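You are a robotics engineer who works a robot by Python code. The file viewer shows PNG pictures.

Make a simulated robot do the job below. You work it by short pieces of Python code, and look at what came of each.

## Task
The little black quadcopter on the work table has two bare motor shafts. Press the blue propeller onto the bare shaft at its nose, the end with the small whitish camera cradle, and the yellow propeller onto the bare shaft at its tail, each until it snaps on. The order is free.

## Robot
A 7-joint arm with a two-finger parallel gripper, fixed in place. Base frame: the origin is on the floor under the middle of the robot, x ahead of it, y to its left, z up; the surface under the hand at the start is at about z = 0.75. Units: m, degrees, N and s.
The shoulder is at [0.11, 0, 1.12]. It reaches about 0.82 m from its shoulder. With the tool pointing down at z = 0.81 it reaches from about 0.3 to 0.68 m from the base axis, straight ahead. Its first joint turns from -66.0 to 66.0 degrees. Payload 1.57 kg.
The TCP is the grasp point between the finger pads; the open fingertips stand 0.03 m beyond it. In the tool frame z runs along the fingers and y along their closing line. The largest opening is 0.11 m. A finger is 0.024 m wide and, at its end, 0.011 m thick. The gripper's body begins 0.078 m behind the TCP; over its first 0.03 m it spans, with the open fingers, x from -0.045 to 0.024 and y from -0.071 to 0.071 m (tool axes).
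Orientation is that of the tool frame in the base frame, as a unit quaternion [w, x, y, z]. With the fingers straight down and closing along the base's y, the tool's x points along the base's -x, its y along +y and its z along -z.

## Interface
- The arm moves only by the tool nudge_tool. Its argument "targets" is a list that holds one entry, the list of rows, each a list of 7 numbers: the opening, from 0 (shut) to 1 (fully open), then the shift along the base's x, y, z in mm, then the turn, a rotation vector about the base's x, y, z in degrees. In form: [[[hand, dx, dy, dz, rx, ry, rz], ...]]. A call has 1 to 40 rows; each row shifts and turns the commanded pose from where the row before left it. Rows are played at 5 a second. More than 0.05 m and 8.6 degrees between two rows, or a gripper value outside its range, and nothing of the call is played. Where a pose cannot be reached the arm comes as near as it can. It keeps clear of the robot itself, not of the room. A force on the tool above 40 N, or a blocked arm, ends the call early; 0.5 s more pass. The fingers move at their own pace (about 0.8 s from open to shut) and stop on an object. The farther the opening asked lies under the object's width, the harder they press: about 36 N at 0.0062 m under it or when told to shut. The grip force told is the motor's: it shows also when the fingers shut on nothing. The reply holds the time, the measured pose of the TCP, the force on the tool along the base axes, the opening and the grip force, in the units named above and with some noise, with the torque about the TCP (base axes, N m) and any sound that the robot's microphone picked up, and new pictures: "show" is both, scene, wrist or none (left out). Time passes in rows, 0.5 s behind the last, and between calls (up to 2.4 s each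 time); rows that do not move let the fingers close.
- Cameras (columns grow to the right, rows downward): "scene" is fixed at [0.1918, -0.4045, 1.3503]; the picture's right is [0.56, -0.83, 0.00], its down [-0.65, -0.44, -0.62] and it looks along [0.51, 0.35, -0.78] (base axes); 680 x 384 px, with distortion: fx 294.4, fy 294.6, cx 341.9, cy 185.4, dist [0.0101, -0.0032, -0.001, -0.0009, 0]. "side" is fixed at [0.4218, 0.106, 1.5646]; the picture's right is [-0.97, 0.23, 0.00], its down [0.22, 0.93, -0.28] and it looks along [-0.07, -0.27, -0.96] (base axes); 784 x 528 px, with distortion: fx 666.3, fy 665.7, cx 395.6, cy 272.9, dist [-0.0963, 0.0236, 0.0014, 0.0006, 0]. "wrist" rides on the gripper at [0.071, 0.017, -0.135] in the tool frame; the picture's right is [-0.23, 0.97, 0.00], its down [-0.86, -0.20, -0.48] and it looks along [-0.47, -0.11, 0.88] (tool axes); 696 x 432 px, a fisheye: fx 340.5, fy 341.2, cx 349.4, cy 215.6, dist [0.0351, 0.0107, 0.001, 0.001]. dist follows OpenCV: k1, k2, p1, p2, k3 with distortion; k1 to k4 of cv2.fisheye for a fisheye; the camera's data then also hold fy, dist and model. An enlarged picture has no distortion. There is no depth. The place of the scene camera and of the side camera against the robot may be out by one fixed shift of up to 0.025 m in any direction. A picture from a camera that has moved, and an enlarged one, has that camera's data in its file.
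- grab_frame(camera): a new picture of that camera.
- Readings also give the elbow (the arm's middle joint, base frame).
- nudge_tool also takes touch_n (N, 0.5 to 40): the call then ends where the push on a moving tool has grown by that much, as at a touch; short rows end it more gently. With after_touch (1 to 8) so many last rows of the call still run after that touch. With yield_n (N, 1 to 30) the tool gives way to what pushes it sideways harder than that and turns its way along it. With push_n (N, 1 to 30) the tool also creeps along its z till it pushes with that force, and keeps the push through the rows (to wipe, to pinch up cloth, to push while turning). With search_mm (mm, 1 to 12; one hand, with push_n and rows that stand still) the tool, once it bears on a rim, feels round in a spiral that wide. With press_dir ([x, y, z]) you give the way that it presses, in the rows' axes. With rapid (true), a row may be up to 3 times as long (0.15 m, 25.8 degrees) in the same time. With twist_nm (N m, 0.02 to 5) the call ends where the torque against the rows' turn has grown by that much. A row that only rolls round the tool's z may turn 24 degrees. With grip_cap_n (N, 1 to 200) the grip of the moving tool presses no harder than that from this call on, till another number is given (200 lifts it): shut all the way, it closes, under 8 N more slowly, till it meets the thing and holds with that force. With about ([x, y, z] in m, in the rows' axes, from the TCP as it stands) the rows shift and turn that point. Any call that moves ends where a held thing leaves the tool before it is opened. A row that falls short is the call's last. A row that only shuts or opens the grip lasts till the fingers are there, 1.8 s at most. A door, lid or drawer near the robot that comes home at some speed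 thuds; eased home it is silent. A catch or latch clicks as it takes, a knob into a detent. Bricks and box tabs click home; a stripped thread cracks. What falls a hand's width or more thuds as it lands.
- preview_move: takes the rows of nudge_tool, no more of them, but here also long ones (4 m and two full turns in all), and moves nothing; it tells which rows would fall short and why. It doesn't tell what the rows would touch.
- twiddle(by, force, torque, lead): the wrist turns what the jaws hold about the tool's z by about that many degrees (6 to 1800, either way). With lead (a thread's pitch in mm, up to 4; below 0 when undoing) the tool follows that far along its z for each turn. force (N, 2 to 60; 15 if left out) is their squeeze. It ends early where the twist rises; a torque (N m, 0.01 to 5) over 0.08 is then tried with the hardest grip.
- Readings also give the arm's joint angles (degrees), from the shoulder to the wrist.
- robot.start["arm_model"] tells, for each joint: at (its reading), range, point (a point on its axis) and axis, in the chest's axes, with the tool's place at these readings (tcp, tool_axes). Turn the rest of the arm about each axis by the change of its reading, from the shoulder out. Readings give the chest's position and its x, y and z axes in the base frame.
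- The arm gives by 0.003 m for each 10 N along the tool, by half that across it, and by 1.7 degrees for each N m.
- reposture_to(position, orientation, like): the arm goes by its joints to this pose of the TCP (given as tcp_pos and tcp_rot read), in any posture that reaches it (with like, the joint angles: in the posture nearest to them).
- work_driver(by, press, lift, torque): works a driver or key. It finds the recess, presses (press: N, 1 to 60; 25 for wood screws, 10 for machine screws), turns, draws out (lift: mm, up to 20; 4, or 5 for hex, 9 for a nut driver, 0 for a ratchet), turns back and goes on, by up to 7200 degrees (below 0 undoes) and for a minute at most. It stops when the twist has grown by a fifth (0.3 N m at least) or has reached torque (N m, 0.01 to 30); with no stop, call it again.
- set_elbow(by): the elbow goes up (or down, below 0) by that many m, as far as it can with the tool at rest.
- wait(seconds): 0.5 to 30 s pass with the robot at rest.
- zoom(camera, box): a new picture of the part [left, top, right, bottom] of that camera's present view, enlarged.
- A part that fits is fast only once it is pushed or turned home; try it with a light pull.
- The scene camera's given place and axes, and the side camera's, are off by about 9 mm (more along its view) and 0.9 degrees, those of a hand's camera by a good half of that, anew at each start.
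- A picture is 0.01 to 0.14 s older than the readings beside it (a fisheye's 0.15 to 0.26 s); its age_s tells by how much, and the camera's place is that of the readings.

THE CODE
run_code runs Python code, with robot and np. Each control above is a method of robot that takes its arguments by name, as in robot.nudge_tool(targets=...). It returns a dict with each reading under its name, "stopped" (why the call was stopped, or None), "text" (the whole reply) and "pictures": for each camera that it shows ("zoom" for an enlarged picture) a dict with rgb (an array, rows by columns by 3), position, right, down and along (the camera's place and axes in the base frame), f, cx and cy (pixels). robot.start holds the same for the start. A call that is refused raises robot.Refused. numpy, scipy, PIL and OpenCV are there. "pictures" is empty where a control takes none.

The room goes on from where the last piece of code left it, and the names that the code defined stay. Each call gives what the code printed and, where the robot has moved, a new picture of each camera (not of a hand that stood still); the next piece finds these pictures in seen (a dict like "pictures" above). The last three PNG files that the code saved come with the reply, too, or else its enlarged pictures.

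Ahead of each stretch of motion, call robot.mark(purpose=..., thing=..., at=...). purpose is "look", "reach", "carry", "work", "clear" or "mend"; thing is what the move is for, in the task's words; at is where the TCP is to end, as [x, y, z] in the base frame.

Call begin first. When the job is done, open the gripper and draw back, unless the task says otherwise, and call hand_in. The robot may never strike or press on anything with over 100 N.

Request:
begin()

```text
The code runs in /workdir/runs/start0.
time: 0.0
tcp_pos: [0.3774, -0.2762, 0.9735]
tcp_rot: [0.0, 0.001, 1.0, -0.001]
contact_force: [0.4, -0.1, 0.4]
ft_torque: [-0.03, 0.0, 0.03]
width: 0.1098
gripper_force: 0.0
joint angles: [39.4, 33.6, 0.7, 108.0, -0.6, 38.3, -38.4]
elbow: [0.2692, -0.1309, 1.3871]
chest position: [0.1096, -0.0002, 1.1204]
chest axes: [[1.0, 0.0, 0.0], [0.0, 1.0, 0.0], [0.0, 0.0, 1.0]]
at 0 s; pictures: scene, wrist, side
```

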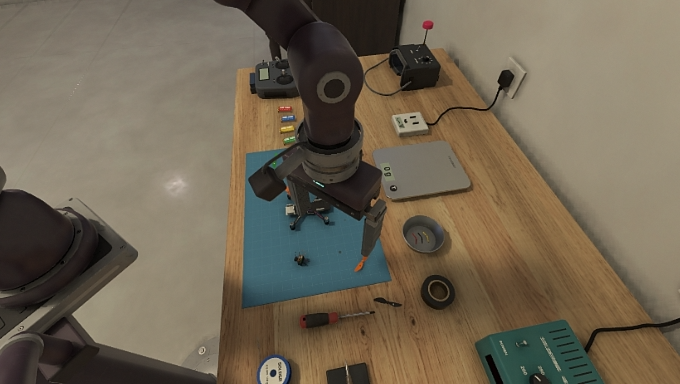

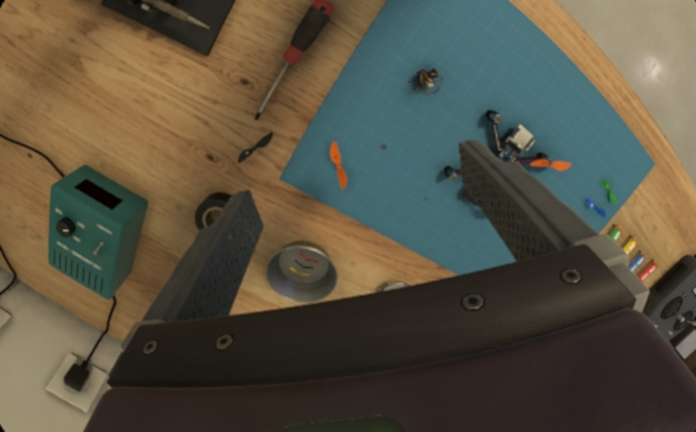

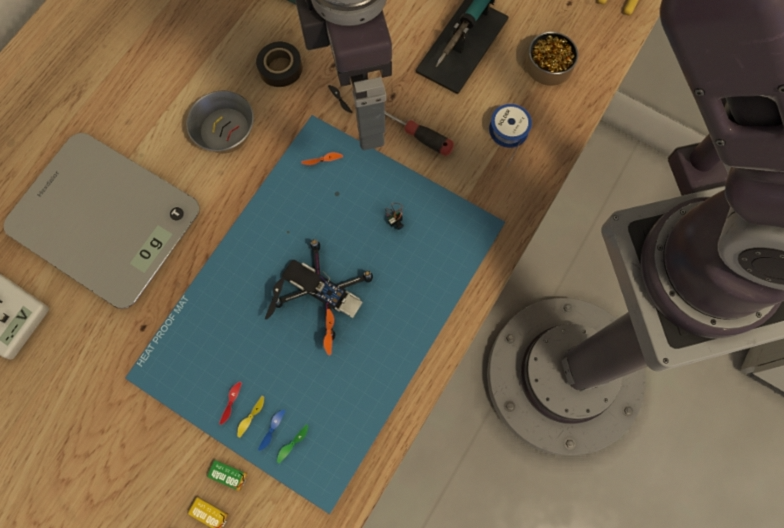

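```python
from PIL import Image
print(robot.start.keys())
print(robot.start['arm_model'])
for k,v in robot.start['pictures'].items():
    print(k,{a:b for a,b in v.items() if a!='rgb'})
z1=robot.zoom(camera='side',box=[250,225,390,365])
z2=robot.zoom(camera='side',box=[205,365,325,475])
for i,z in enumerate([z1,z2]):
    p=z['pictures']['zoom']; print({a:b for a,b in p.items() if a!='rgb'},p['rgb'].shape)
print(z1['text'])
```

```text
dict_keys(['stopped', 'text', 'time', 'tcp_pos', 'tcp_rot', 'contact_force', 'ft_torque', 'width', 'gripper_force', 'joint angles', 'elbow', 'chest position', 'chest axes', 'pictures', 'arm_model'])
{'at': [39.41, 33.63, 0.67, 108.03, -0.6, 38.35, -38.38], 'range': [[-64.0, 64.0], [-84.0, 118.0], [-147.0, 147.0], [2.0, 147.0], [-164.0, 164.0], [-115.0, 115.0], [-172.0, 172.0]], 'point': [[0.0, 0.0, -0.114], [0.0, 0.0, 0.0], [0.0432, -0.0355, 0.084], [0.1615, -0.1323, 0.2652], [0.2158, -0.1756, 0.2208], [0.2675, -0.2758, 0.0909], [0.2675, -0.2758, 0.0269]], 'axis': [[0.0, 0.0, -1.0], [0.6349, 0.7726, 0.0], [0.4279, -0.3516, 0.8326], [0.6273, 0.7788, 0.0065], [0.4864, -0.3852, -0.7842], [0.6209, 0.7839, 0.0], [0.0001, -0.0001, -1.0]], 'slides': [False, False, False, False, False, False, False], 'tcp': [0.2675, -0.2758, -0.1461], 'tool_axes': [[-1.0, 0.0, -0.0001], [0.0, 1.0, -0.0001], [0.0001, -0.0001, -1.0]]}
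scene {'position': array([ 0.1918, -0.4045,  1.3503]), 'right': array([ 0.5616, -0.8274,  0.    ]), 'down': array([-0.6489, -0.4404, -0.6205]), 'along': array([ 0.5134,  0.3485, -0.7842]), 'f': 294.4, 'cx': 341.9, 'cy': 185.4, 'fy': 294.6, 'dist': array([ 0.0101, -0.0032, -0.001 , -0.0009,  0.    ]), 'model': 'radial', 'age_s': 0.048}
wrist {'position': array([ 0.3059, -0.2603,  1.1097]), 'right': array([ 2.266e-01,  9.739e-01, -8.000e-04]), 'down': array([ 0.8564, -0.1989,  0.4765]), 'along': array([ 0.4638, -0.1087, -0.8792]), 'f': 340.5, 'cx': 349.4, 'cy': 215.6, 'fy': 341.2, 'dist': array([0.0351, 0.0107, 0.001 , 0.001 ]), 'model': 'fisheye', 'age_s': 0.164}
side {'position': array([0.4218, 0.106 , 1.5646]), 'right': array([-0.9722,  0.2341,  0.    ]), 'down': array([ 0.2248,  0.9337, -0.2787]), 'along': array([-0.0653, -0.271 , -0.9604]), 'f': 666.3, 'cx': 395.6, 'cy': 272.9, 'fy': 665.7, 'dist': array([-0.0963,  0.0236,  0.0014,  0.0006,  0.    ]), 'model': 'radial', 'age_s': 0.074}
{'position': array([0.4218, 0.106 , 1.5646]), 'right': array([-0.9722,  0.2341,  0.    ]), 'down': array([ 0.2248,  0.9337, -0.2787]), 'along': array([-0.0653, -0.271 , -0.9604]), 'f': 2489.4, 'cx': 676.3, 'cy': 180.4, 'age_s': 0.074} (527, 784, 3)
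{'position': array([0.4218, 0.106 , 1.5646]), 'right': array([-0.9722,  0.2341,  0.    ]), 'down': array([ 0.2248,  0.9337, -0.2787]), 'along': array([-0.0653, -0.271 , -0.9604]), 'f': 3105.5, 'cx': 1008.4, 'cy': -430.7, 'age_s': 0.074} (527, 784, 3)
3.74 times; it has an f, cx and cy of its own
at 0 s; pictures: 002_zoom.png, 003_zoom.png
```

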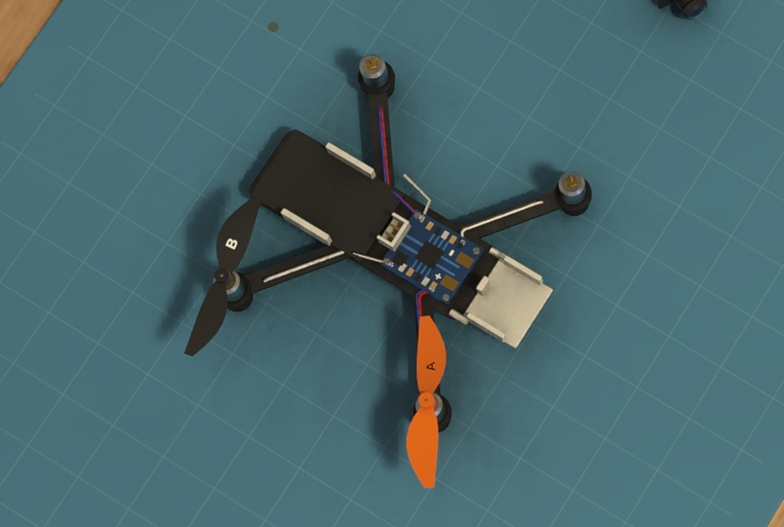

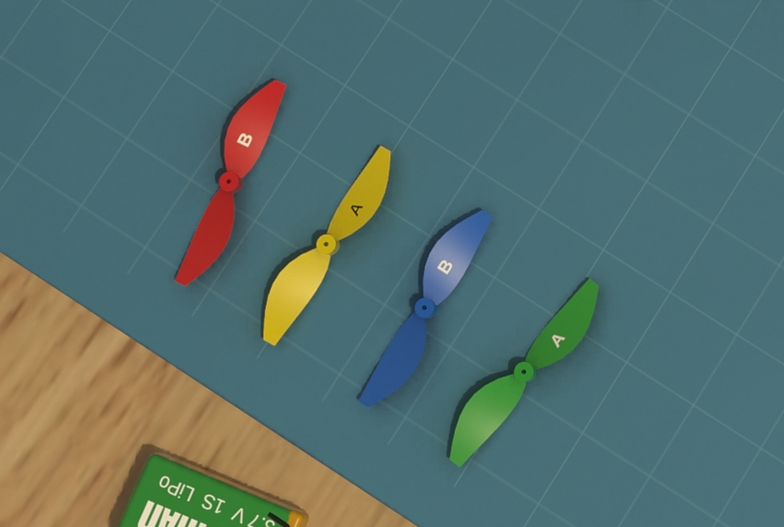

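```python
import cv2
from scipy.spatial.transform import Rotation as Rot
def zoom(cam,box):
    return robot.zoom(camera=cam,box=[int(b) for b in box])['pictures']['zoom']
def ray(p,u,v):
    if 'dist' in p and p.get('dist') is not None:
        K=np.array([[p['f'],0,p['cx']],[0,p.get('fy',p['f']),p['cy']],[0,0,1]])
        pt=np.array([[[u,v]]],float)
        if p['model']=='fisheye': x,y=cv2.fisheye.undistortPoints(pt,K,np.array(p['dist'],float))[0,0]
        else: x,y=cv2.undistortPoints(pt,K,np.array(p['dist'],float))[0,0]
    else:
        x=(u-p['cx'])/p['f']; y=(v-p['cy'])/p.get('fy',p['f'])
    d=p['right']*x+p['down']*y+p['along']
    return np.array(p['position']),d/np.linalg.norm(d)
def onz(p,u,v,z):
    o,d=ray(p,u,v); return o+d*(z-o[2])/d[2]
def proj(p,X):
    q=np.array(X)-p['position']; c=np.array([q@p['right'],q@p['down'],q@p['along']])
    if 'dist' in p and p.get('dist') is not None:
        K=np.array([[p['f'],0,p['cx']],[0,p.get('fy',p['f']),p['cy']],[0,0,1]])
        if p['model']=='fisheye': return cv2.fisheye.projectPoints(c.reshape(1,1,3),np.zeros(3),np.zeros(3),K,np.array(p['dist'],float))[0].ravel()
        return cv2.projectPoints(c.reshape(1,1,3),np.zeros(3),np.zeros(3),K,np.array(p['dist'],float))[0].ravel()
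    return np.array([p['cx']+p['f']*c[0]/c[2],p['cy']+p.get('fy',p['f'])*c[1]/c[2]])
def tri(rs):
    A=np.zeros((3,3));b=np.zeros(3)
    for o,d in rs:
        M=np.eye(3)-np.outer(d,d);A+=M;b+=M@o
    X=np.linalg.solve(A,b)
    return X,[np.linalg.norm((np.eye(3)-np.outer(d,d))@(X-o)) for o,d in rs]
np.set_printoptions(precision=4,suppress=True)
S1=z1['pictures']['zoom'];S2=z2['pictures']['zoom']
a=zoom('side',[300,225,385,290]);b=zoom('scene',[265,180,355,245]);c=zoom('wrist',[430,90,580,200])
for p in (a,b,c): print({k:v for k,v in p.items() if k!='rgb'})
```

```text
{'position': array([0.4218, 0.106 , 1.5646]), 'right': array([-0.9722,  0.2341,  0.    ]), 'down': array([ 0.2248,  0.9337, -0.2787]), 'along': array([-0.0653, -0.271 , -0.9604]), 'f': 5378.1, 'cx': 821.6, 'cy': 388.4, 'age_s': 0.074}
{'position': array([ 0.1918, -0.4045,  1.3503]), 'right': array([ 0.5616, -0.8274,  0.    ]), 'down': array([-0.6489, -0.4404, -0.6205]), 'along': array([ 0.5134,  0.3485, -0.7842]), 'f': 1744.8, 'cx': 528.7, 'cy': 31.7, 'age_s': 0.048}
{'position': array([ 0.3059, -0.2603,  1.1097]), 'right': array([ 0.2266,  0.9739, -0.0008]), 'down': array([ 0.8564, -0.1989,  0.4765]), 'along': array([ 0.4638, -0.1087, -0.8792]), 'f': 1194.7, 'cx': -287.8, 'cy': 643.0, 'age_s': 0.164}
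at 0 s; pictures: 004_zoom.png, 005_zoom.png, 006_zoom.png
```

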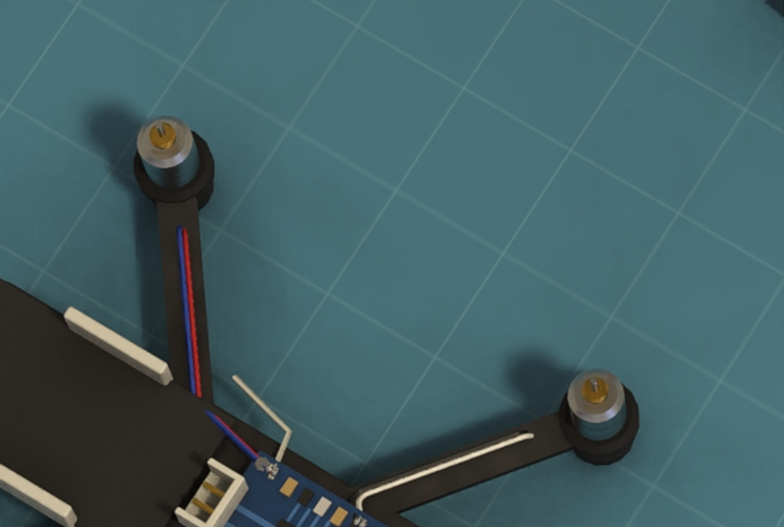

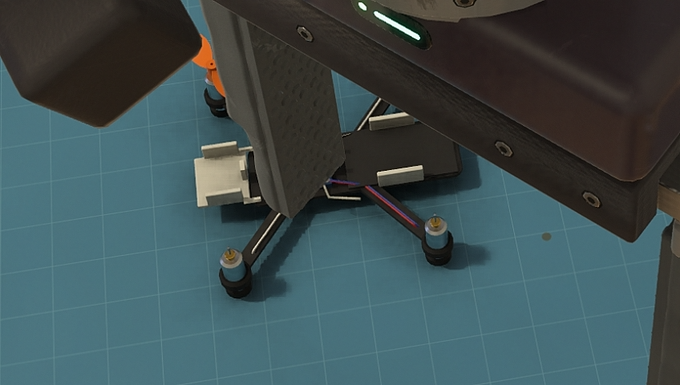

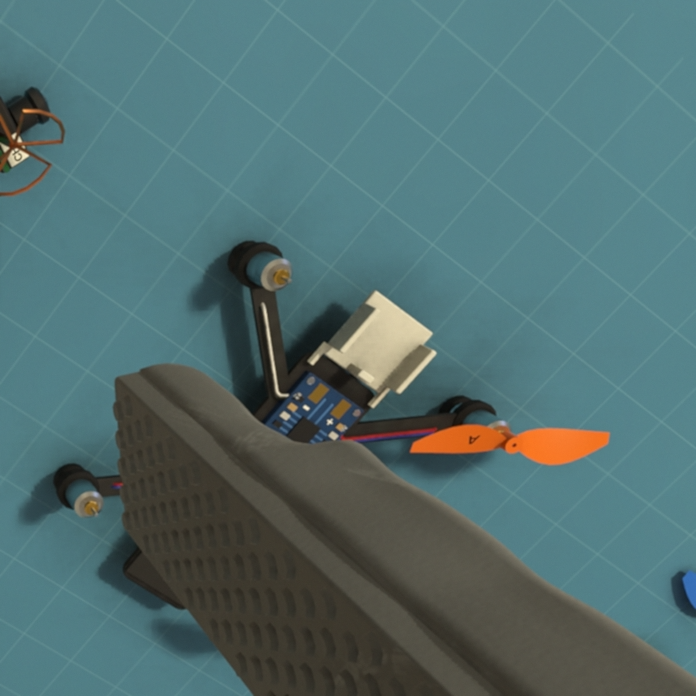

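```python
A0,B0,C0=a,b,c
for n,(pa,pb,pc) in dict(nose=((595,382),(230,250),(290,279)),tail=((161,127),(436,217),(99,511))).items():
    ra,rb,rc=ray(a,*pa),ray(b,*pb),ray(c,*pc)
    print(n,tri([ra,rb]),tri([ra,rc]),tri([rb,rc]),tri([ra,rb,rc]),sep='\n  ')
W0p=zoom('wrist',[565,160,645,240])
W0f1=zoom('wrist',[430,120,530,220])
W0f2=zoom('wrist',[190,170,290,270])
```

```text
nose
  (array([ 0.4053, -0.1222,  0.794 ]), [np.float64(0.0037130336159486707), np.float64(0.003713033615948671)])
  (array([ 0.4036, -0.1246,  0.7828]), [np.float64(0.0020917520118961174), np.float64(0.0020917520118960693)])
  (array([ 0.3802, -0.1602,  0.8668]), [np.float64(0.00026565230237049855), np.float64(0.0002656523023705966)])
  (array([ 0.4052, -0.124 ,  0.7896]), [np.float64(0.003951365431389466), np.float64(0.005115183049662058), np.float64(0.004090676889651671)])
tail
  (array([ 0.4599, -0.1769,  0.7939]), [np.float64(0.0034470830747391538), np.float64(0.003447083074739145)])
  (array([ 0.4588, -0.1796,  0.7842]), [np.float64(0.001769605451566478), np.float64(0.001769605451566256)])
  (array([ 0.4469, -0.1892,  0.82  ]), [np.float64(0.003171353637200551), np.float64(0.0031713536372006746)])
  (array([ 0.4597, -0.1786,  0.7904]), [np.float64(0.003427245962435992), np.float64(0.004768068864427389), np.float64(0.0036534607749411888)])
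at 0 s; pictures: 007_zoom.png, 008_zoom.png, 009_zoom.png
```

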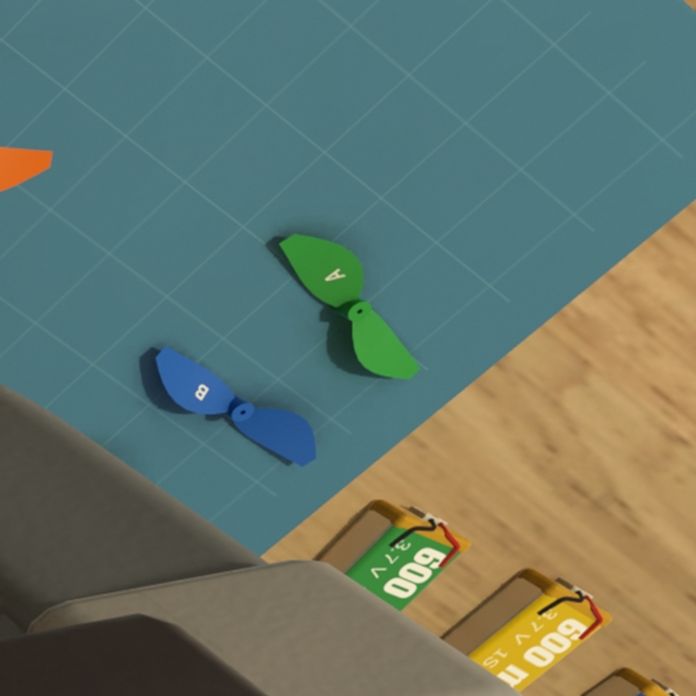

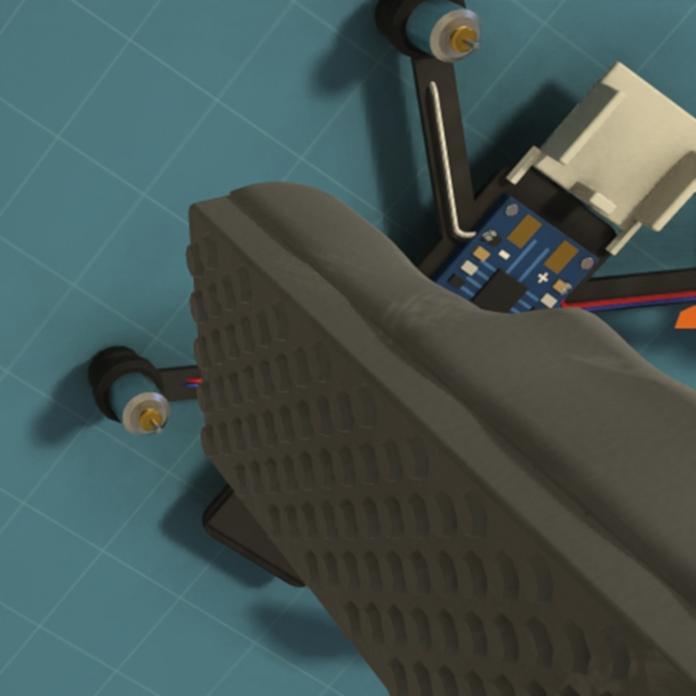

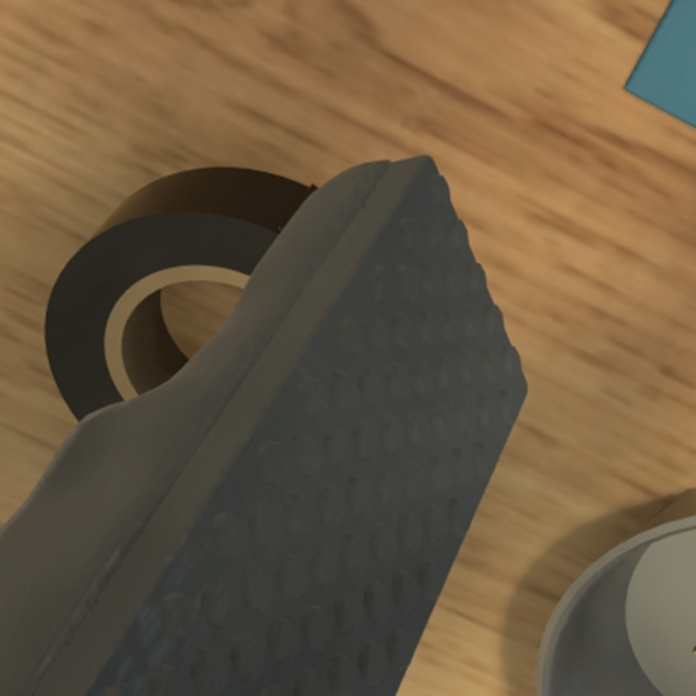

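```python
for n,pts in dict(blue=((424.5,307.5),(488,212),(364,403)),yellow=((326,243.5),(386,147),(269,344)),green=((524,371.5),(594,280),(454,464)),red=((229,181),(281,81),(181,283))).items():
    P=[onz(S2,*q,0.755) for q in pts]; d=P[2]-P[1]
    print(n,P[0],np.linalg.norm(d),np.degrees(np.arctan2(d[1],d[0])))
print(tri([ray(S2,424.5,307.5),ray(W0p,243,411)]),tri([ray(S2,524,371.5),ray(W0p,360,311)]))
print(onz(W0p,243,411,0.757),onz(W0p,360,311,0.757))
def Rq(q): return Rot.from_quat([q[1],q[2],q[3],q[0]]).as_matrix()
st=robot.start; R0=Rq(st['tcp_rot']); t0=np.array(st['tcp_pos'])
for sy,p in ((1,W0f1),(-1,W0f2)):
    for sx in (1,-1):
        print(sx,sy,proj(p,t0+R0@np.array([sx*0.012,sy*0.055,0.03])))
w=st['pictures']['wrist']
print(R0.T@(w['position']-t0),R0.T@w['right'],R0.T@w['down'],R0.T@w['along'])
for i in range(3):
    g=robot.grab_frame(camera='wrist'); print(g['text'], g['pictures']['wrist']['position'])
s=zoom('side',[230,392,300,455])
```

```text
blue [0.5566 0.0326 0.755 ] 0.055447367601458235 44.902924973949894
yellow [0.5781 0.011  0.755 ] 0.05611208626088467 47.8584467910257
green [0.535 0.054 0.755] 0.05604333131367235 39.884912762108044
red [ 0.5996 -0.0103  0.755 ] 0.05566372752707754 53.055302066924426
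(array([0.5576, 0.032 , 0.7572]), [np.float64(0.0016182203469235217), np.float64(0.0016182203469234228)]) (array([0.5363, 0.0533, 0.7573]), [np.float64(0.001728968260176031), np.float64(0.0017289682601760298)])
[0.5593 0.0315 0.757 ] [0.5381 0.0529 0.757 ]
1 1 [125.7239 225.4854]
-1 1 [147.4971 475.2671]
1 -1 [420.4705 152.6412]
-1 -1 [517.2779 388.4114]
[ 0.0715  0.0155 -0.1362] [-0.2247  0.9744 -0.0011] [-0.8568 -0.1981 -0.4761] [-0.464  -0.106   0.8794]
taken [ 0.3059 -0.2603  1.1097]
taken [ 0.3059 -0.2603  1.1097]
taken [ 0.3059 -0.2603  1.1097]
at 0 s; pictures: 013_zoom.png
```

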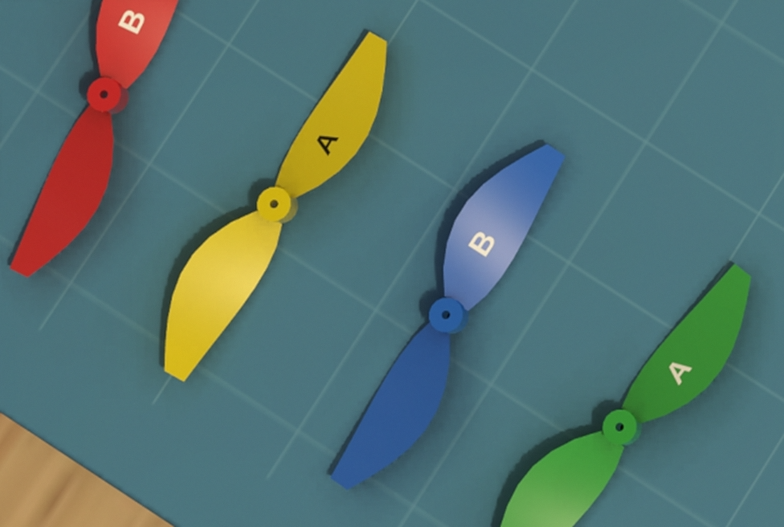

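```python
LOG=[]
state=dict(hand=1.0,pos=np.array([0.3772,-0.2765,0.9742]),yaw=0.0)
def rows_to(d,dyaw=0.0,hand=None,n=None,vmax=35.,wmax=8.0):
    d=np.array(d,float)*1000
    if hand is None: hand=state['hand']
    if n is None: n=max(2,int(np.ceil(max(np.linalg.norm(d)/vmax,abs(dyaw)/wmax)*1.5)))
    t=np.linspace(0,1,n+1); s=3*t**2-2*t**3
    return [[float(state['hand']+(hand-state['hand'])*t[i+1]),*map(float,d*(s[i+1]-s[i])),0.,0.,float(dyaw*(s[i+1]-s[i]))] for i in range(n)]
def play(rows,**kw):
    r=robot.nudge_tool(targets=[rows],show='wrist',**kw)
    a=np.array(rows); state['hand']=rows[-1][0]; state['pos']=state['pos']+a[:,1:4].sum(0)/1000; state['yaw']+=a[:,6].sum()
    LOG.append(r); print(r['text']); print('stopped',r['stopped'],'cmd',state)
    w=r['pictures']['wrist']; print('cam',w['position'],w['right'],w['down'],w['along'])
    return r
def goto(p,yaw=None,hand=None,n=None,vmax=35.,**kw):
    return play(rows_to(np.array(p)-state['pos'],0 if yaw is None else yaw-state['yaw'],hand,n,vmax),**kw)
print(robot.preview_move(targets=[[[0.18,180,308,-190,0,0,45]]])['text'])
robot.mark(purpose='reach',thing='blue propeller',at=[0.557,0.032,0.783])
r=goto([0.449,-0.153,0.88],yaw=45,hand=0.18)
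```

```text
every row is in reach
time: 2.2
tcp_pos: [0.4491, -0.1534, 0.8801]
tcp_rot: [-0.002, -0.384, 0.923, 0.001]
contact_force: [0.1, -0.9, -0.2]
ft_torque: [-0.01, 0.0, 0.01]
width: 0.0201
gripper_force: 0.1
joint angles: [21.6, 45.1, 6.2, 116.5, -13.6, 19.2, -49.5]
elbow: [0.348, -0.0924, 1.338]
joints allow a turn about the tool's z of: [290.0, -170.0]
chest position: [0.1096, -0.0002, 1.1204]
chest axes: [[1.0, 0.0, 0.0], [0.0, 1.0, 0.0], [0.0, 0.0, 1.0]]
stopped None cmd {'hand': 0.17999999999999994, 'pos': array([ 0.449, -0.153,  0.88 ]), 'yaw': np.float64(45.0)}
cam [ 0.3878 -0.1914  1.0141] [-0.5305  0.8476  0.0012] [0.745  0.4657 0.4777] [ 0.4044  0.2543 -0.8785]
at 2 s; pictures: scene, wrist, side
```

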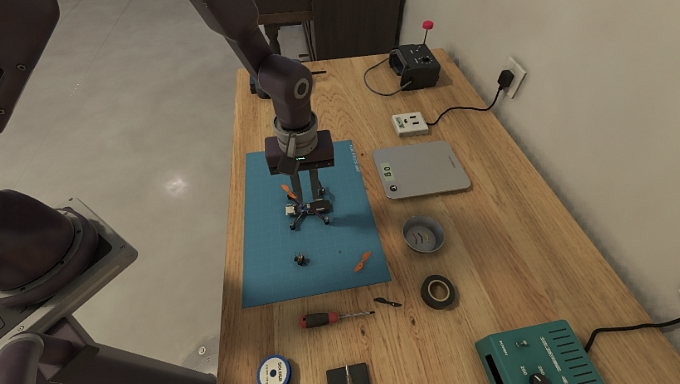

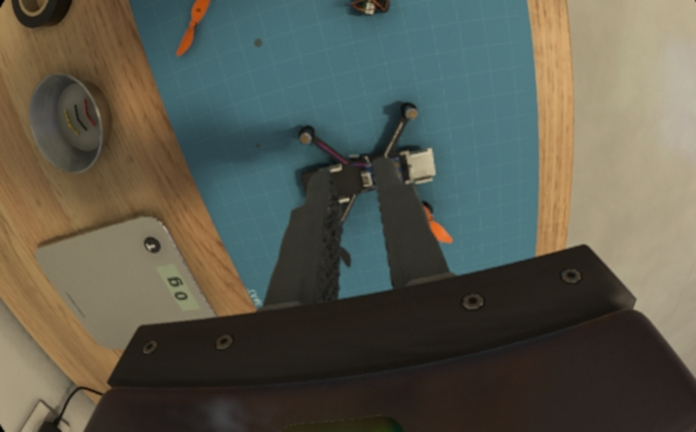

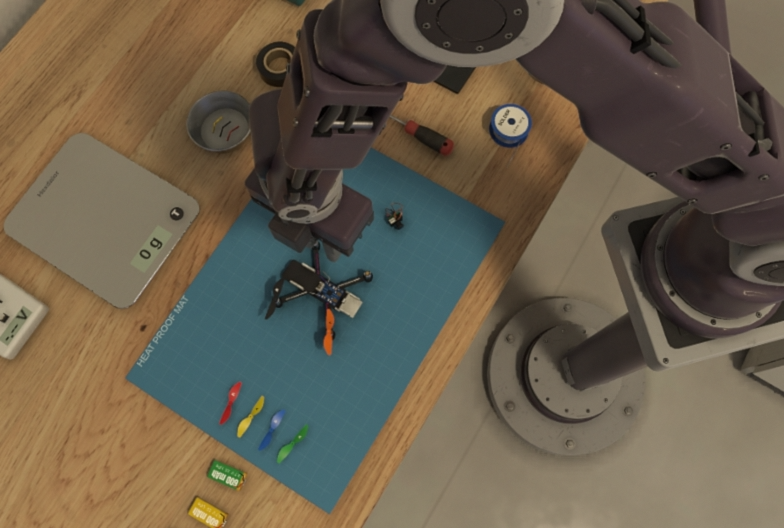

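```python
W1n=zoom('wrist',[375,78,445,148]);W1t=zoom('wrist',[272,100,342,170]);W1f=zoom('wrist',[315,145,400,230])
for p in (W1n,W1t,W1f): print({k:v for k,v in p.items() if k!='rgb'})
print(seen['wrist']['position'])
```

```text
{'position': array([ 0.3878, -0.1914,  1.0141]), 'right': array([-0.5305,  0.8476,  0.0012]), 'down': array([0.745 , 0.4657, 0.4777]), 'along': array([ 0.4044,  0.2543, -0.8785]), 'f': 2596.4, 'cx': -144.0, 'cy': 1172.6, 'age_s': 0.158}
{'position': array([ 0.3878, -0.1914,  1.0141]), 'right': array([-0.5305,  0.8476,  0.0012]), 'down': array([0.745 , 0.4657, 0.4777]), 'along': array([ 0.4044,  0.2543, -0.8785]), 'f': 2596.4, 'cx': 686.6, 'cy': 985.3, 'age_s': 0.158}
{'position': array([ 0.3878, -0.1914,  1.0141]), 'right': array([-0.5305,  0.8476,  0.0012]), 'down': array([0.745 , 0.4657, 0.4777]), 'along': array([ 0.4044,  0.2543, -0.8785]), 'f': 2596.4, 'cx': 284.6, 'cy': 566.5, 'age_s': 0.158}
[ 0.3878 -0.1914  1.0141]
at 2 s; pictures: 017_zoom.png, 018_zoom.png, 019_zoom.png
```

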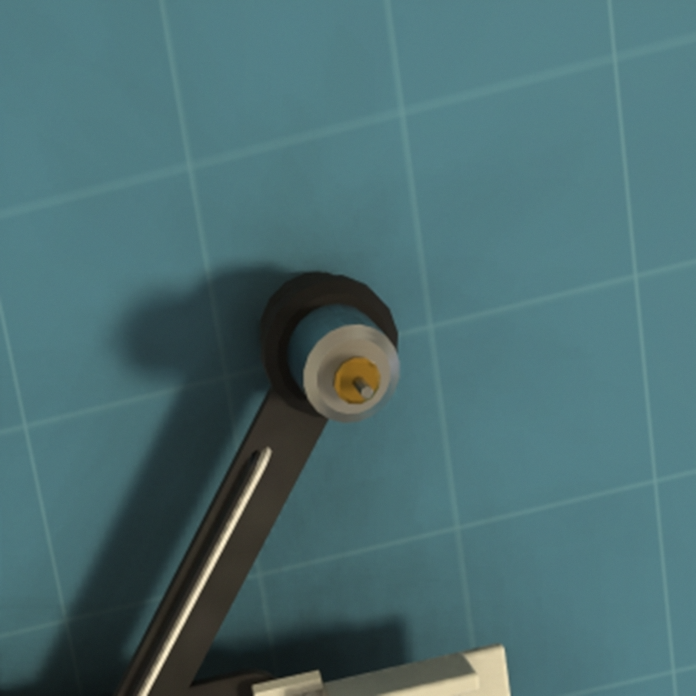

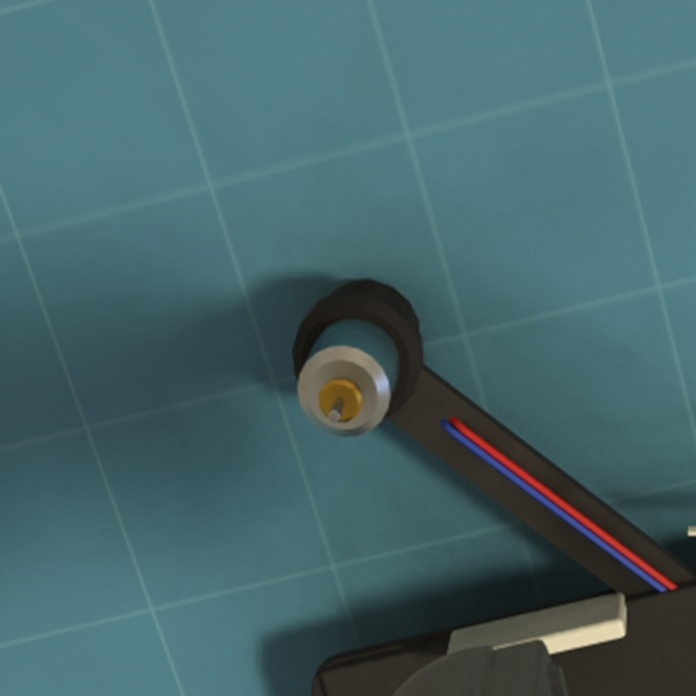

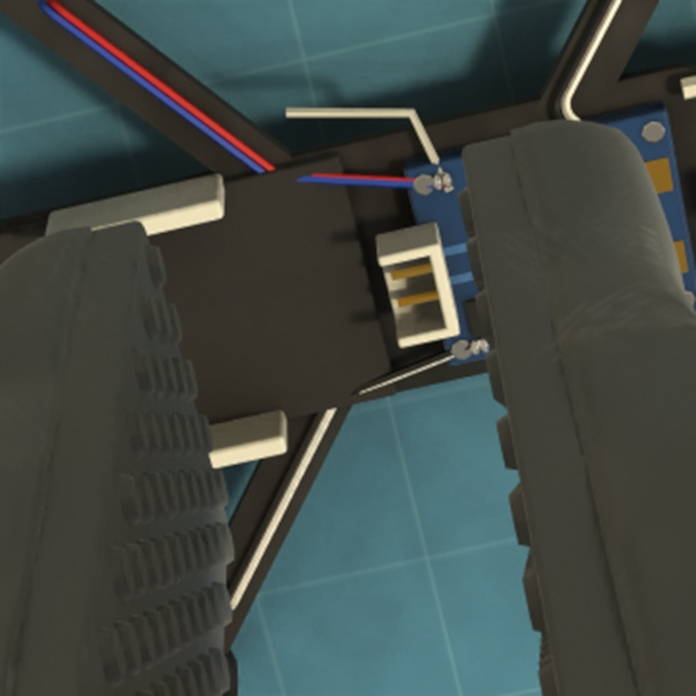

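```python
W1g=zoom('wrist',[200,0,500,260]);B1=zoom('scene',[265,170,355,235]);W1h=zoom('wrist',[285,85,445,245])
for p in (W1g,B1,W1h): print({k:v for k,v in p.items() if k!='rgb'})
```

```text
{'position': array([ 0.3878, -0.1914,  1.0141]), 'right': array([-0.5305,  0.8476,  0.0012]), 'down': array([0.745 , 0.4657, 0.4777]), 'along': array([ 0.4044,  0.2543, -0.8785]), 'f': 649.9, 'cx': 346.3, 'cy': 552.5, 'age_s': 0.158}
{'position': array([ 0.1918, -0.4045,  1.3503]), 'right': array([ 0.5616, -0.8274,  0.    ]), 'down': array([-0.6489, -0.4404, -0.6205]), 'along': array([ 0.5134,  0.3485, -0.7842]), 'f': 1744.8, 'cx': 528.7, 'cy': 91.1, 'age_s': 0.042}
{'position': array([ 0.3878, -0.1914,  1.0141]), 'right': array([-0.5305,  0.8476,  0.0012]), 'down': array([0.745 , 0.4657, 0.4777]), 'along': array([ 0.4044,  0.2543, -0.8785]), 'f': 1388.4, 'cx': 277.8, 'cy': 571.2, 'age_s': 0.158}
at 2 s; pictures: 020_zoom.png, 021_zoom.png, 022_zoom.png
```

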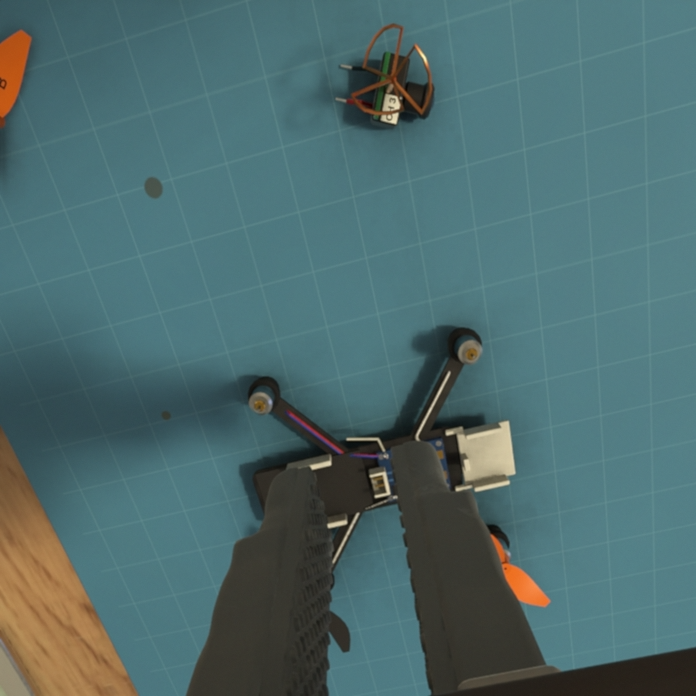

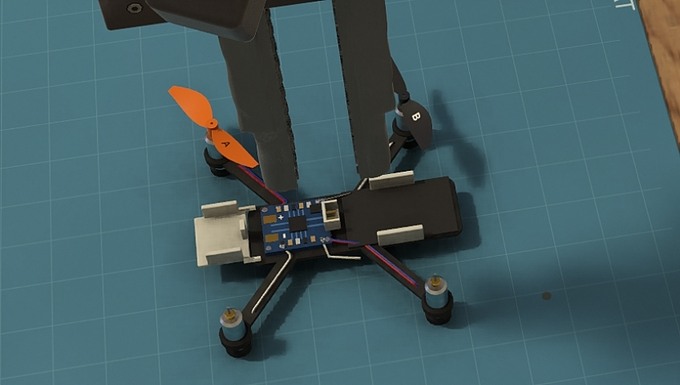

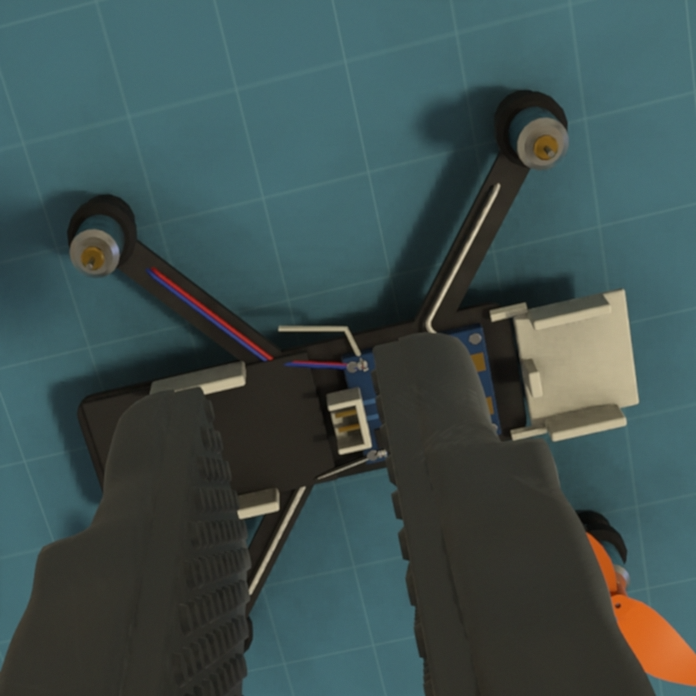

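```python
from scipy.optimize import least_squares
from scipy.ndimage import map_coordinates,gaussian_filter
for q in [(402,112),(190,166),(616,58),(636,276),(431,327),(458,527),(656,481),(25,428)]: print(onz(W1n,*q,0.752))
for q in [(409,134),(211,187),(609,80),(659,288),(89,428),(152,609),(333,567)]: print(onz(W1t,*q,0.752))
o=onz(W1n,402,112,0.752); e=onz(W1t,211,187,0.752)-onz(W1n,616,58,0.752)
print(np.linalg.norm(e),np.degrees(np.arctan2(e[1],e[0])))
```

```text
[ 0.385  -0.1322  0.752 ]
[ 0.3995 -0.1464  0.752 ]
[ 0.3707 -0.1182  0.752 ]
[ 0.3847 -0.1039  0.752 ]
[ 0.399  -0.1178  0.752 ]
[ 0.4131 -0.1033  0.752 ]
[ 0.3989 -0.0894  0.752 ]
[ 0.4281 -0.146   0.752 ]
[ 0.4427 -0.1886  0.752 ]
[ 0.4574 -0.2027  0.752 ]
[ 0.428  -0.1747  0.752 ]
[ 0.4425 -0.1601  0.752 ]
[ 0.4857 -0.2023  0.752 ]
[ 0.5   -0.188  0.752]
[ 0.4856 -0.1739  0.752 ]
0.1210840116774687 -44.23758691693554
at 2 s; pictures: none, as the robot has not moved
```

```python
GZ=0.7544
GO=onz(W1n,402,112,GZ); th=np.radians(-44.24); GU=np.array([np.cos(th),np.sin(th),0]); GV=np.array([-np.sin(th),np.cos(th),0])
def camR(p):
    M=np.c_[p['right'],p['down'],p['along']]; U,_,Vt=np.linalg.svd(M); return U@Vt
def withpose(p,pose):
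    q=dict(p); R,t=pose; q.update(position=t,right=R[:,0],down=R[:,1],along=R[:,2]); return q
def pj(p,pose,X):
    R,t=pose; c=(np.atleast_2d(X)-t)@R; return np.c_[p['cx']+p['f']*c[:,0]/c[:,2],p['cy']+p['f']*c[:,1]/c[:,2]]
GP=[];GD=[]
for i in range(-14,15):
    for j in range(-14,15):
        for fr in (0.25,0.5,0.75):
            GP.append(GO+0.02*(i*GU+(j+fr)*GV));GD.append(GV)
            GP.append(GO+0.02*((i+fr)*GU+j*GV));GD.append(GU)
GP=np.array(GP);GD=np.array(GD)
def ridges(p,pose,rad_mm):
    im=p['rgb'].astype(float); g=gaussian_filter(im[...,0]*0.5+im[...,1]*0.5,0.8)
    sm=gaussian_filter(im,(1,1,0)); mask=((sm[...,1]>sm[...,0]*1.2)&(sm[...,2]>sm[...,0]*1.25)&(sm[...,2]<sm[...,1]*1.35)&(sm[...,2]>sm[...,1]*0.92)).astype(float)
    H,W=g.shape; uv=pj(p,pose,GP); uv2=pj(p,pose,GP+GD*0.001); out=[]
    for k in np.where((uv[:,0]>0)&(uv[:,0]<W)&(uv[:,1]>0)&(uv[:,1]<H)&((GP-pose[1])@pose[0][:,2]>0.02))[0]:
        t=uv2[k]-uv[k]; s=np.linalg.norm(t); t/=s; n=np.array([-t[1],t[0]])
        w=max(2.5,0.9*s); R=rad_mm*s+w
        a=np.arange(-R,R,0.25); b=np.linspace(-2*s,2*s,15)
        P=uv[k]+a[:,None,None]*n+b[None,:,None]*t
        if P[...,0].min()<1 or P[...,1].min()<1 or P[...,0].max()>W-2 or P[...,1].max()>H-2: continue
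        if map_coordinates(mask,[P[...,1],P[...,0]],order=0).min()<1: continue
        pr=map_coordinates(g,[P[...,1],P[...,0]],order=1).mean(1); pr=gaussian_filter(pr,max(1,0.2*s*4),mode='nearest'); m=int(w*4)
        rr=pr[m:-m]-0.5*(pr[:-2*m]+pr[2*m:]); 
        if len(rr)<5: continue
        i=rr.argmax()
        if i==0 or i==len(rr)-1 or min(pr[i+m]-pr[i],pr[i+m]-pr[i+2*m])<0.8: continue
        out.append((k,uv[k]+a[i+m]*n,n,s))
    return out
def gridfit(ps,pose=None,rads=(5,2,1)):
    if pose is None: pose=(camR(ps[0]),np.array(ps[0]['position']))
    for rad in rads:
        obs=[(p,ridges(p,pose,rad)) for p in ps]
        obs=[(p,GP[[o[0] for o in O]],np.array([o[1] for o in O]),np.array([o[2] for o in O])) for p,O in obs if O]
        mk=lambda x:(Rot.from_rotvec(x[:3]).as_matrix()@pose[0],pose[1]+x[3:])
        f=lambda x:np.concatenate([((pj(p,mk(x),X)-u)*n).sum(1) for p,X,u,n in obs])
        s=least_squares(f,np.zeros(6),loss='soft_l1',f_scale=0.5,x_scale=0.001); pose=mk(s.x)
    print('n',len(s.fun),'med',np.median(abs(s.fun)).round(3),'pos',pose[1],'dpos mm',(pose[1]-ps[0]['position'])*1000,'drot',np.degrees(Rot.from_matrix(pose[0]@camR(ps[0]).T).as_rotvec()))
    return pose
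P1=gridfit([W1g,W1h,W1n,W1t])
P0=gridfit([C0,W0p,W0f1],rads=(8,3,1))
PS=gridfit([S1,S2,A0,s],rads=(8,3,1))
PB=gridfit([B0,B1],rads=(9,3,1))
def rr(p,pose,u,v): return ray(withpose(p,pose),u,v)
for n,(pa,pb,pc,pw,Wp) in dict(nose=((595,382),(230,250),(290,279),(366.5,391.5),W1n),tail=((161,127),(436,217),(99,511),(334,416),W1t)).items():
    R_=[rr(A0,PS,*pa),rr(B0,PB,*pb),rr(C0,P0,*pc),rr(Wp,P1,*pw)]
    print(n,tri(R_),tri([R_[0],R_[2],R_[3]]))
print(tri([rr(s,PS,446,315),rr(W0p,P0,243,411)]),tri([rr(s,PS,619.5,427),rr(W0p,P0,360,311)]))
SP=s
```

```text
n 966 med 0.165 pos [ 0.3884 -0.1919  1.014 ] dpos mm [ 0.5903 -0.46   -0.1439] drot [0.1337 0.1122 0.0651]
n 639 med 0.153 pos [ 0.3053 -0.2621  1.1078] dpos mm [-0.6238 -1.8484 -1.942 ] drot [-0.0027 -0.263   0.3881]
n 965 med 0.185 pos [0.4223 0.0973 1.5602] dpos mm [ 0.4915 -8.6698 -4.3683] drot [0.1814 0.012  0.6062]
n 841 med 0.093 pos [ 0.2156 -0.4022  1.3494] dpos mm [23.7523  2.2976 -0.9194] drot [-0.1172  0.9186  1.3315]
nose (array([ 0.406 , -0.1277,  0.7959]), [np.float64(0.0031005496668246465), np.float64(0.00933109913995551), np.float64(0.0061671004122831755), np.float64(0.003938912179813128)]) (array([ 0.4047, -0.128 ,  0.7844]), [np.float64(5.5472726774675645e-05), np.float64(0.0002154879959304292), np.float64(0.00024873440883401555)])
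tail (array([ 0.4598, -0.1804,  0.797 ]), [np.float64(0.002490457723047131), np.float64(0.0091002103549535), np.float64(0.006348604981721977), np.float64(0.00377050544414764)]) (array([ 0.4604, -0.1822,  0.7848]), [np.float64(5.0521006151884266e-05), np.float64(0.0006370167403765271), np.float64(0.0006169257861395345)])
(array([0.5562, 0.0288, 0.7593]), [np.float64(4.3278323223463166e-05), np.float64(4.3278323223386696e-05)]) (array([0.5348, 0.0497, 0.7595]), [np.float64(2.532779830798953e-05), np.float64(2.5327798308117362e-05)])
at 2 s; pictures: none, as the robot has not moved
```

```python
PB=gridfit([B0,B1],pose=(PB[0],PB[1]-0.02*GU),rads=(3,1))
SH={}
for n,(pa,pb,pc,pw,Wp) in dict(nose=((595,382),(230,309.5),(477,44),(366.5,391.5),W1n),tail=((161,127),(436,276),(162,429),(334,416),W1t)).items():
    R_=[rr(A0,PS,*pa),rr(B1,PB,*pb),rr(W0f1,P0,*pc),rr(Wp,P1,*pw)]
    SH[n]=tri(R_)[0];print(n,tri(R_))
print('brass nose',tri([rr(A0,PS,595.5,390),rr(W0f1,P0,464.5,39.5),rr(W1n,P1,358,381)]))
print('brass tail',tri([rr(A0,PS,162.5,135),rr(W0f1,P0,152,420),rr(W1t,P1,340,402)]))
print('orange hub',tri([rr(S1,PS,426.5,400),rr(C0,P0,514,446),rr(W1h,P1,618.5,606),rr(B1,PB,212.5,123.5)]))
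def crop(p,c,r=40,k=8,marks=()):
    u,v=int(round(c[0])),int(round(c[1])); im=cv2.copyMakeBorder(p['rgb'],r,r,r,r,cv2.BORDER_CONSTANT)[v:v+2*r,u:u+2*r]
    im=cv2.resize(im,None,fx=k,fy=k,interpolation=cv2.INTER_CUBIC)
    for m in marks: cv2.drawMarker(im,(int(round((m[0]-u+r+0.5)*k-0.5)),int(round((m[1]-v+r+0.5)*k-0.5))),(255,0,0),cv2.MARKER_CROSS,9,1)
    return im
rowsI=[]
for n,Wp in (('nose',W1n),('tail',W1t)):
    rowsI.append(np.hstack([crop(p,pj(p,P,SH[n])[0],24,6,pj(p,P,[SH[n],SH[n]-[0,0,0.005]])) for p,P in ((A0,PS),(B1,PB),(W0f1,P0),(Wp,P1))]))
Image.fromarray(np.vstack(rowsI)).save('c.png')
```

```text
n 841 med 0.094 pos [ 0.2012 -0.3883  1.3494] dpos mm [ 9.4118 16.2403 -0.9335] drot [-0.1157  0.9176  1.3308]
nose (array([ 0.402 , -0.1248,  0.7983]), [np.float64(0.003096771863960625), np.float64(0.01538676773649083), np.float64(0.008321824256719946), np.float64(0.007285724244678552)])
tail (array([ 0.4543, -0.1773,  0.8035]), [np.float64(0.005529785240429981), np.float64(0.013916499449553267), np.float64(0.009164927785186733), np.float64(0.0060452747918731285)])
brass nose (array([ 0.4049, -0.1281,  0.7799]), [np.float64(0.00010467757076721878), np.float64(5.2480323371507556e-05), np.float64(5.542998123929184e-05)])
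brass tail (array([ 0.4607, -0.1825,  0.7801]), [np.float64(3.671755692966113e-05), np.float64(0.00011057186805823712), np.float64(0.00014656188248857318)])
orange hub (array([ 0.4616, -0.0634,  0.7956]), [np.float64(0.0028645498116224217), np.float64(0.007813066741422861), np.float64(0.007397831787995379), np.float64(0.016369737344916355)])
at 2 s; pictures: c.png
```

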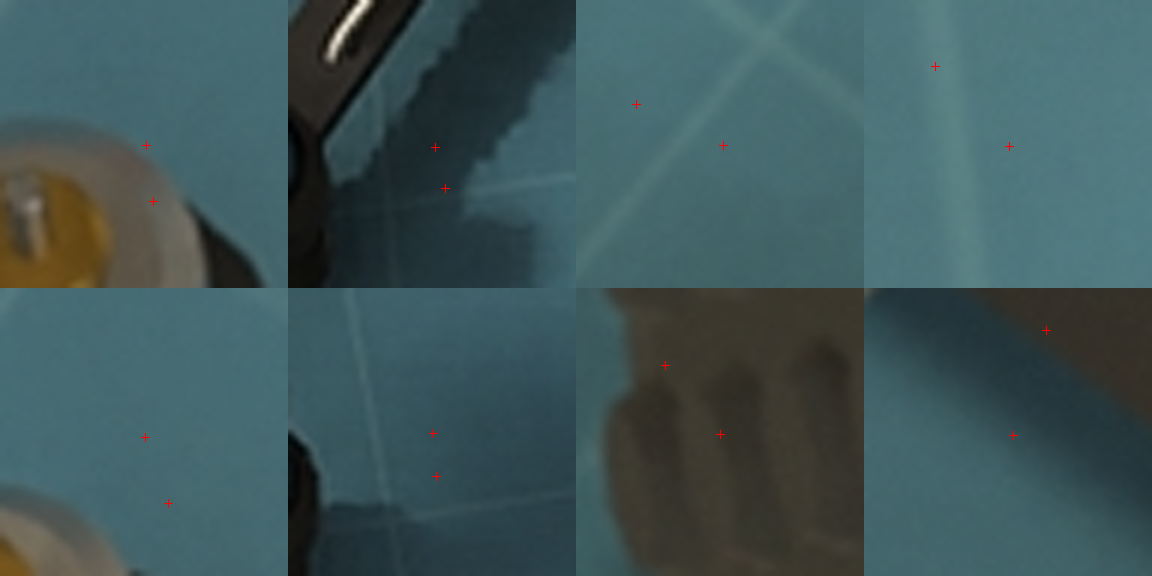

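```python
best=min(((tri([rr(A0,PS,595,382),rr(B1,(PB[0],PB[1]+0.02*(i*GU+j*GV)),230,309.5),rr(W1n,P1,366.5,391.5)])[1][1],i,j) for i in range(-2,3) for j in range(-2,3)));print(best)
PB=(PB[0],PB[1]+0.02*(best[1]*GU+best[2]*GV));print(PB[1])
for n,(pa,pb,pc,pw,Wp) in dict(nose=((595,382),(230,309.5),(477,44),(366.5,391.5),W1n),tail=((161,127),(436,276),(162,429),(334,416),W1t)).items():
    R_=[rr(A0,PS,*pa),rr(B1,PB,*pb),rr(W0f1,P0,*pc),rr(Wp,P1,*pw)]
    SH[n]=tri(R_)[0];print(n,tri(R_))
print('orange hub',tri([rr(S1,PS,426.5,400),rr(C0,P0,514,446),rr(W1h,P1,618.5,606),rr(B1,PB,212.5,123.5)]))
rowsI=[]
for n,Wp in (('nose',W1n),('tail',W1t)):
    rowsI.append(np.hstack([crop(p,pj(p,P,SH[n])[0],24,6,pj(p,P,[SH[n],SH[n]-[0,0,0.005]])) for p,P in ((A0,PS),(B1,PB),(W0f1,P0),(Wp,P1))]))
Image.fromarray(np.vstack(rowsI)).save('c.png')
# finger corners in the camera frame
def cray(p,u,v):
    d=np.array([(u-p['cx'])/p['f'],(v-p['cy'])/p['f'],1]);return d/np.linalg.norm(d)
def Rtool(yaw): return Rot.from_euler('z',yaw,degrees=True).as_matrix()@np.diag([-1.,1,-1])
Rtc=Rtool(45).T@P1[0]; print(np.degrees(Rot.from_matrix(Rtc@(Rtool(0).T@P0[0]).T).as_rotvec()))
obs=[(W0f1,190,205,0.055),(W0f2,432,155,-0.055),(W1f,464,146,0.0099),(W1f,140,222,-0.0099)]
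X,res=tri([(np.array([0,-y,0]),Rtc@cray(p,u,v)) for p,u,v,y in obs]);print(X,res)
```

```text
(np.float64(0.0005776639743979747), 1, -1)
[ 0.2016 -0.4165  1.3494]
nose (array([ 0.4049, -0.1283,  0.7835]), [np.float64(0.00026526364060627843), np.float64(0.0008461438913440336), np.float64(0.0005546432818481395), np.float64(0.00031324853488177767)])
tail (array([ 0.4609, -0.1825,  0.7838]), [np.float64(0.0003876900736077994), np.float64(0.0007642246357760104), np.float64(0.0007562589284509485), np.float64(0.0002562177593906139)])
orange hub (array([ 0.4651, -0.0666,  0.7857]), [np.float64(0.00026828625654381615), np.float64(0.00027063959700489965), np.float64(0.0003106866564869738), np.float64(0.0005066664917715934)])
[-0.2687  0.1431  0.1796]
[-0.0572 -0.0112  0.1589] [np.float64(0.00047523962980008), np.float64(0.0005709048128726196), np.float64(0.0007760807230883619), np.float64(0.0009455576962013439)]
at 2 s; pictures: c.png
```

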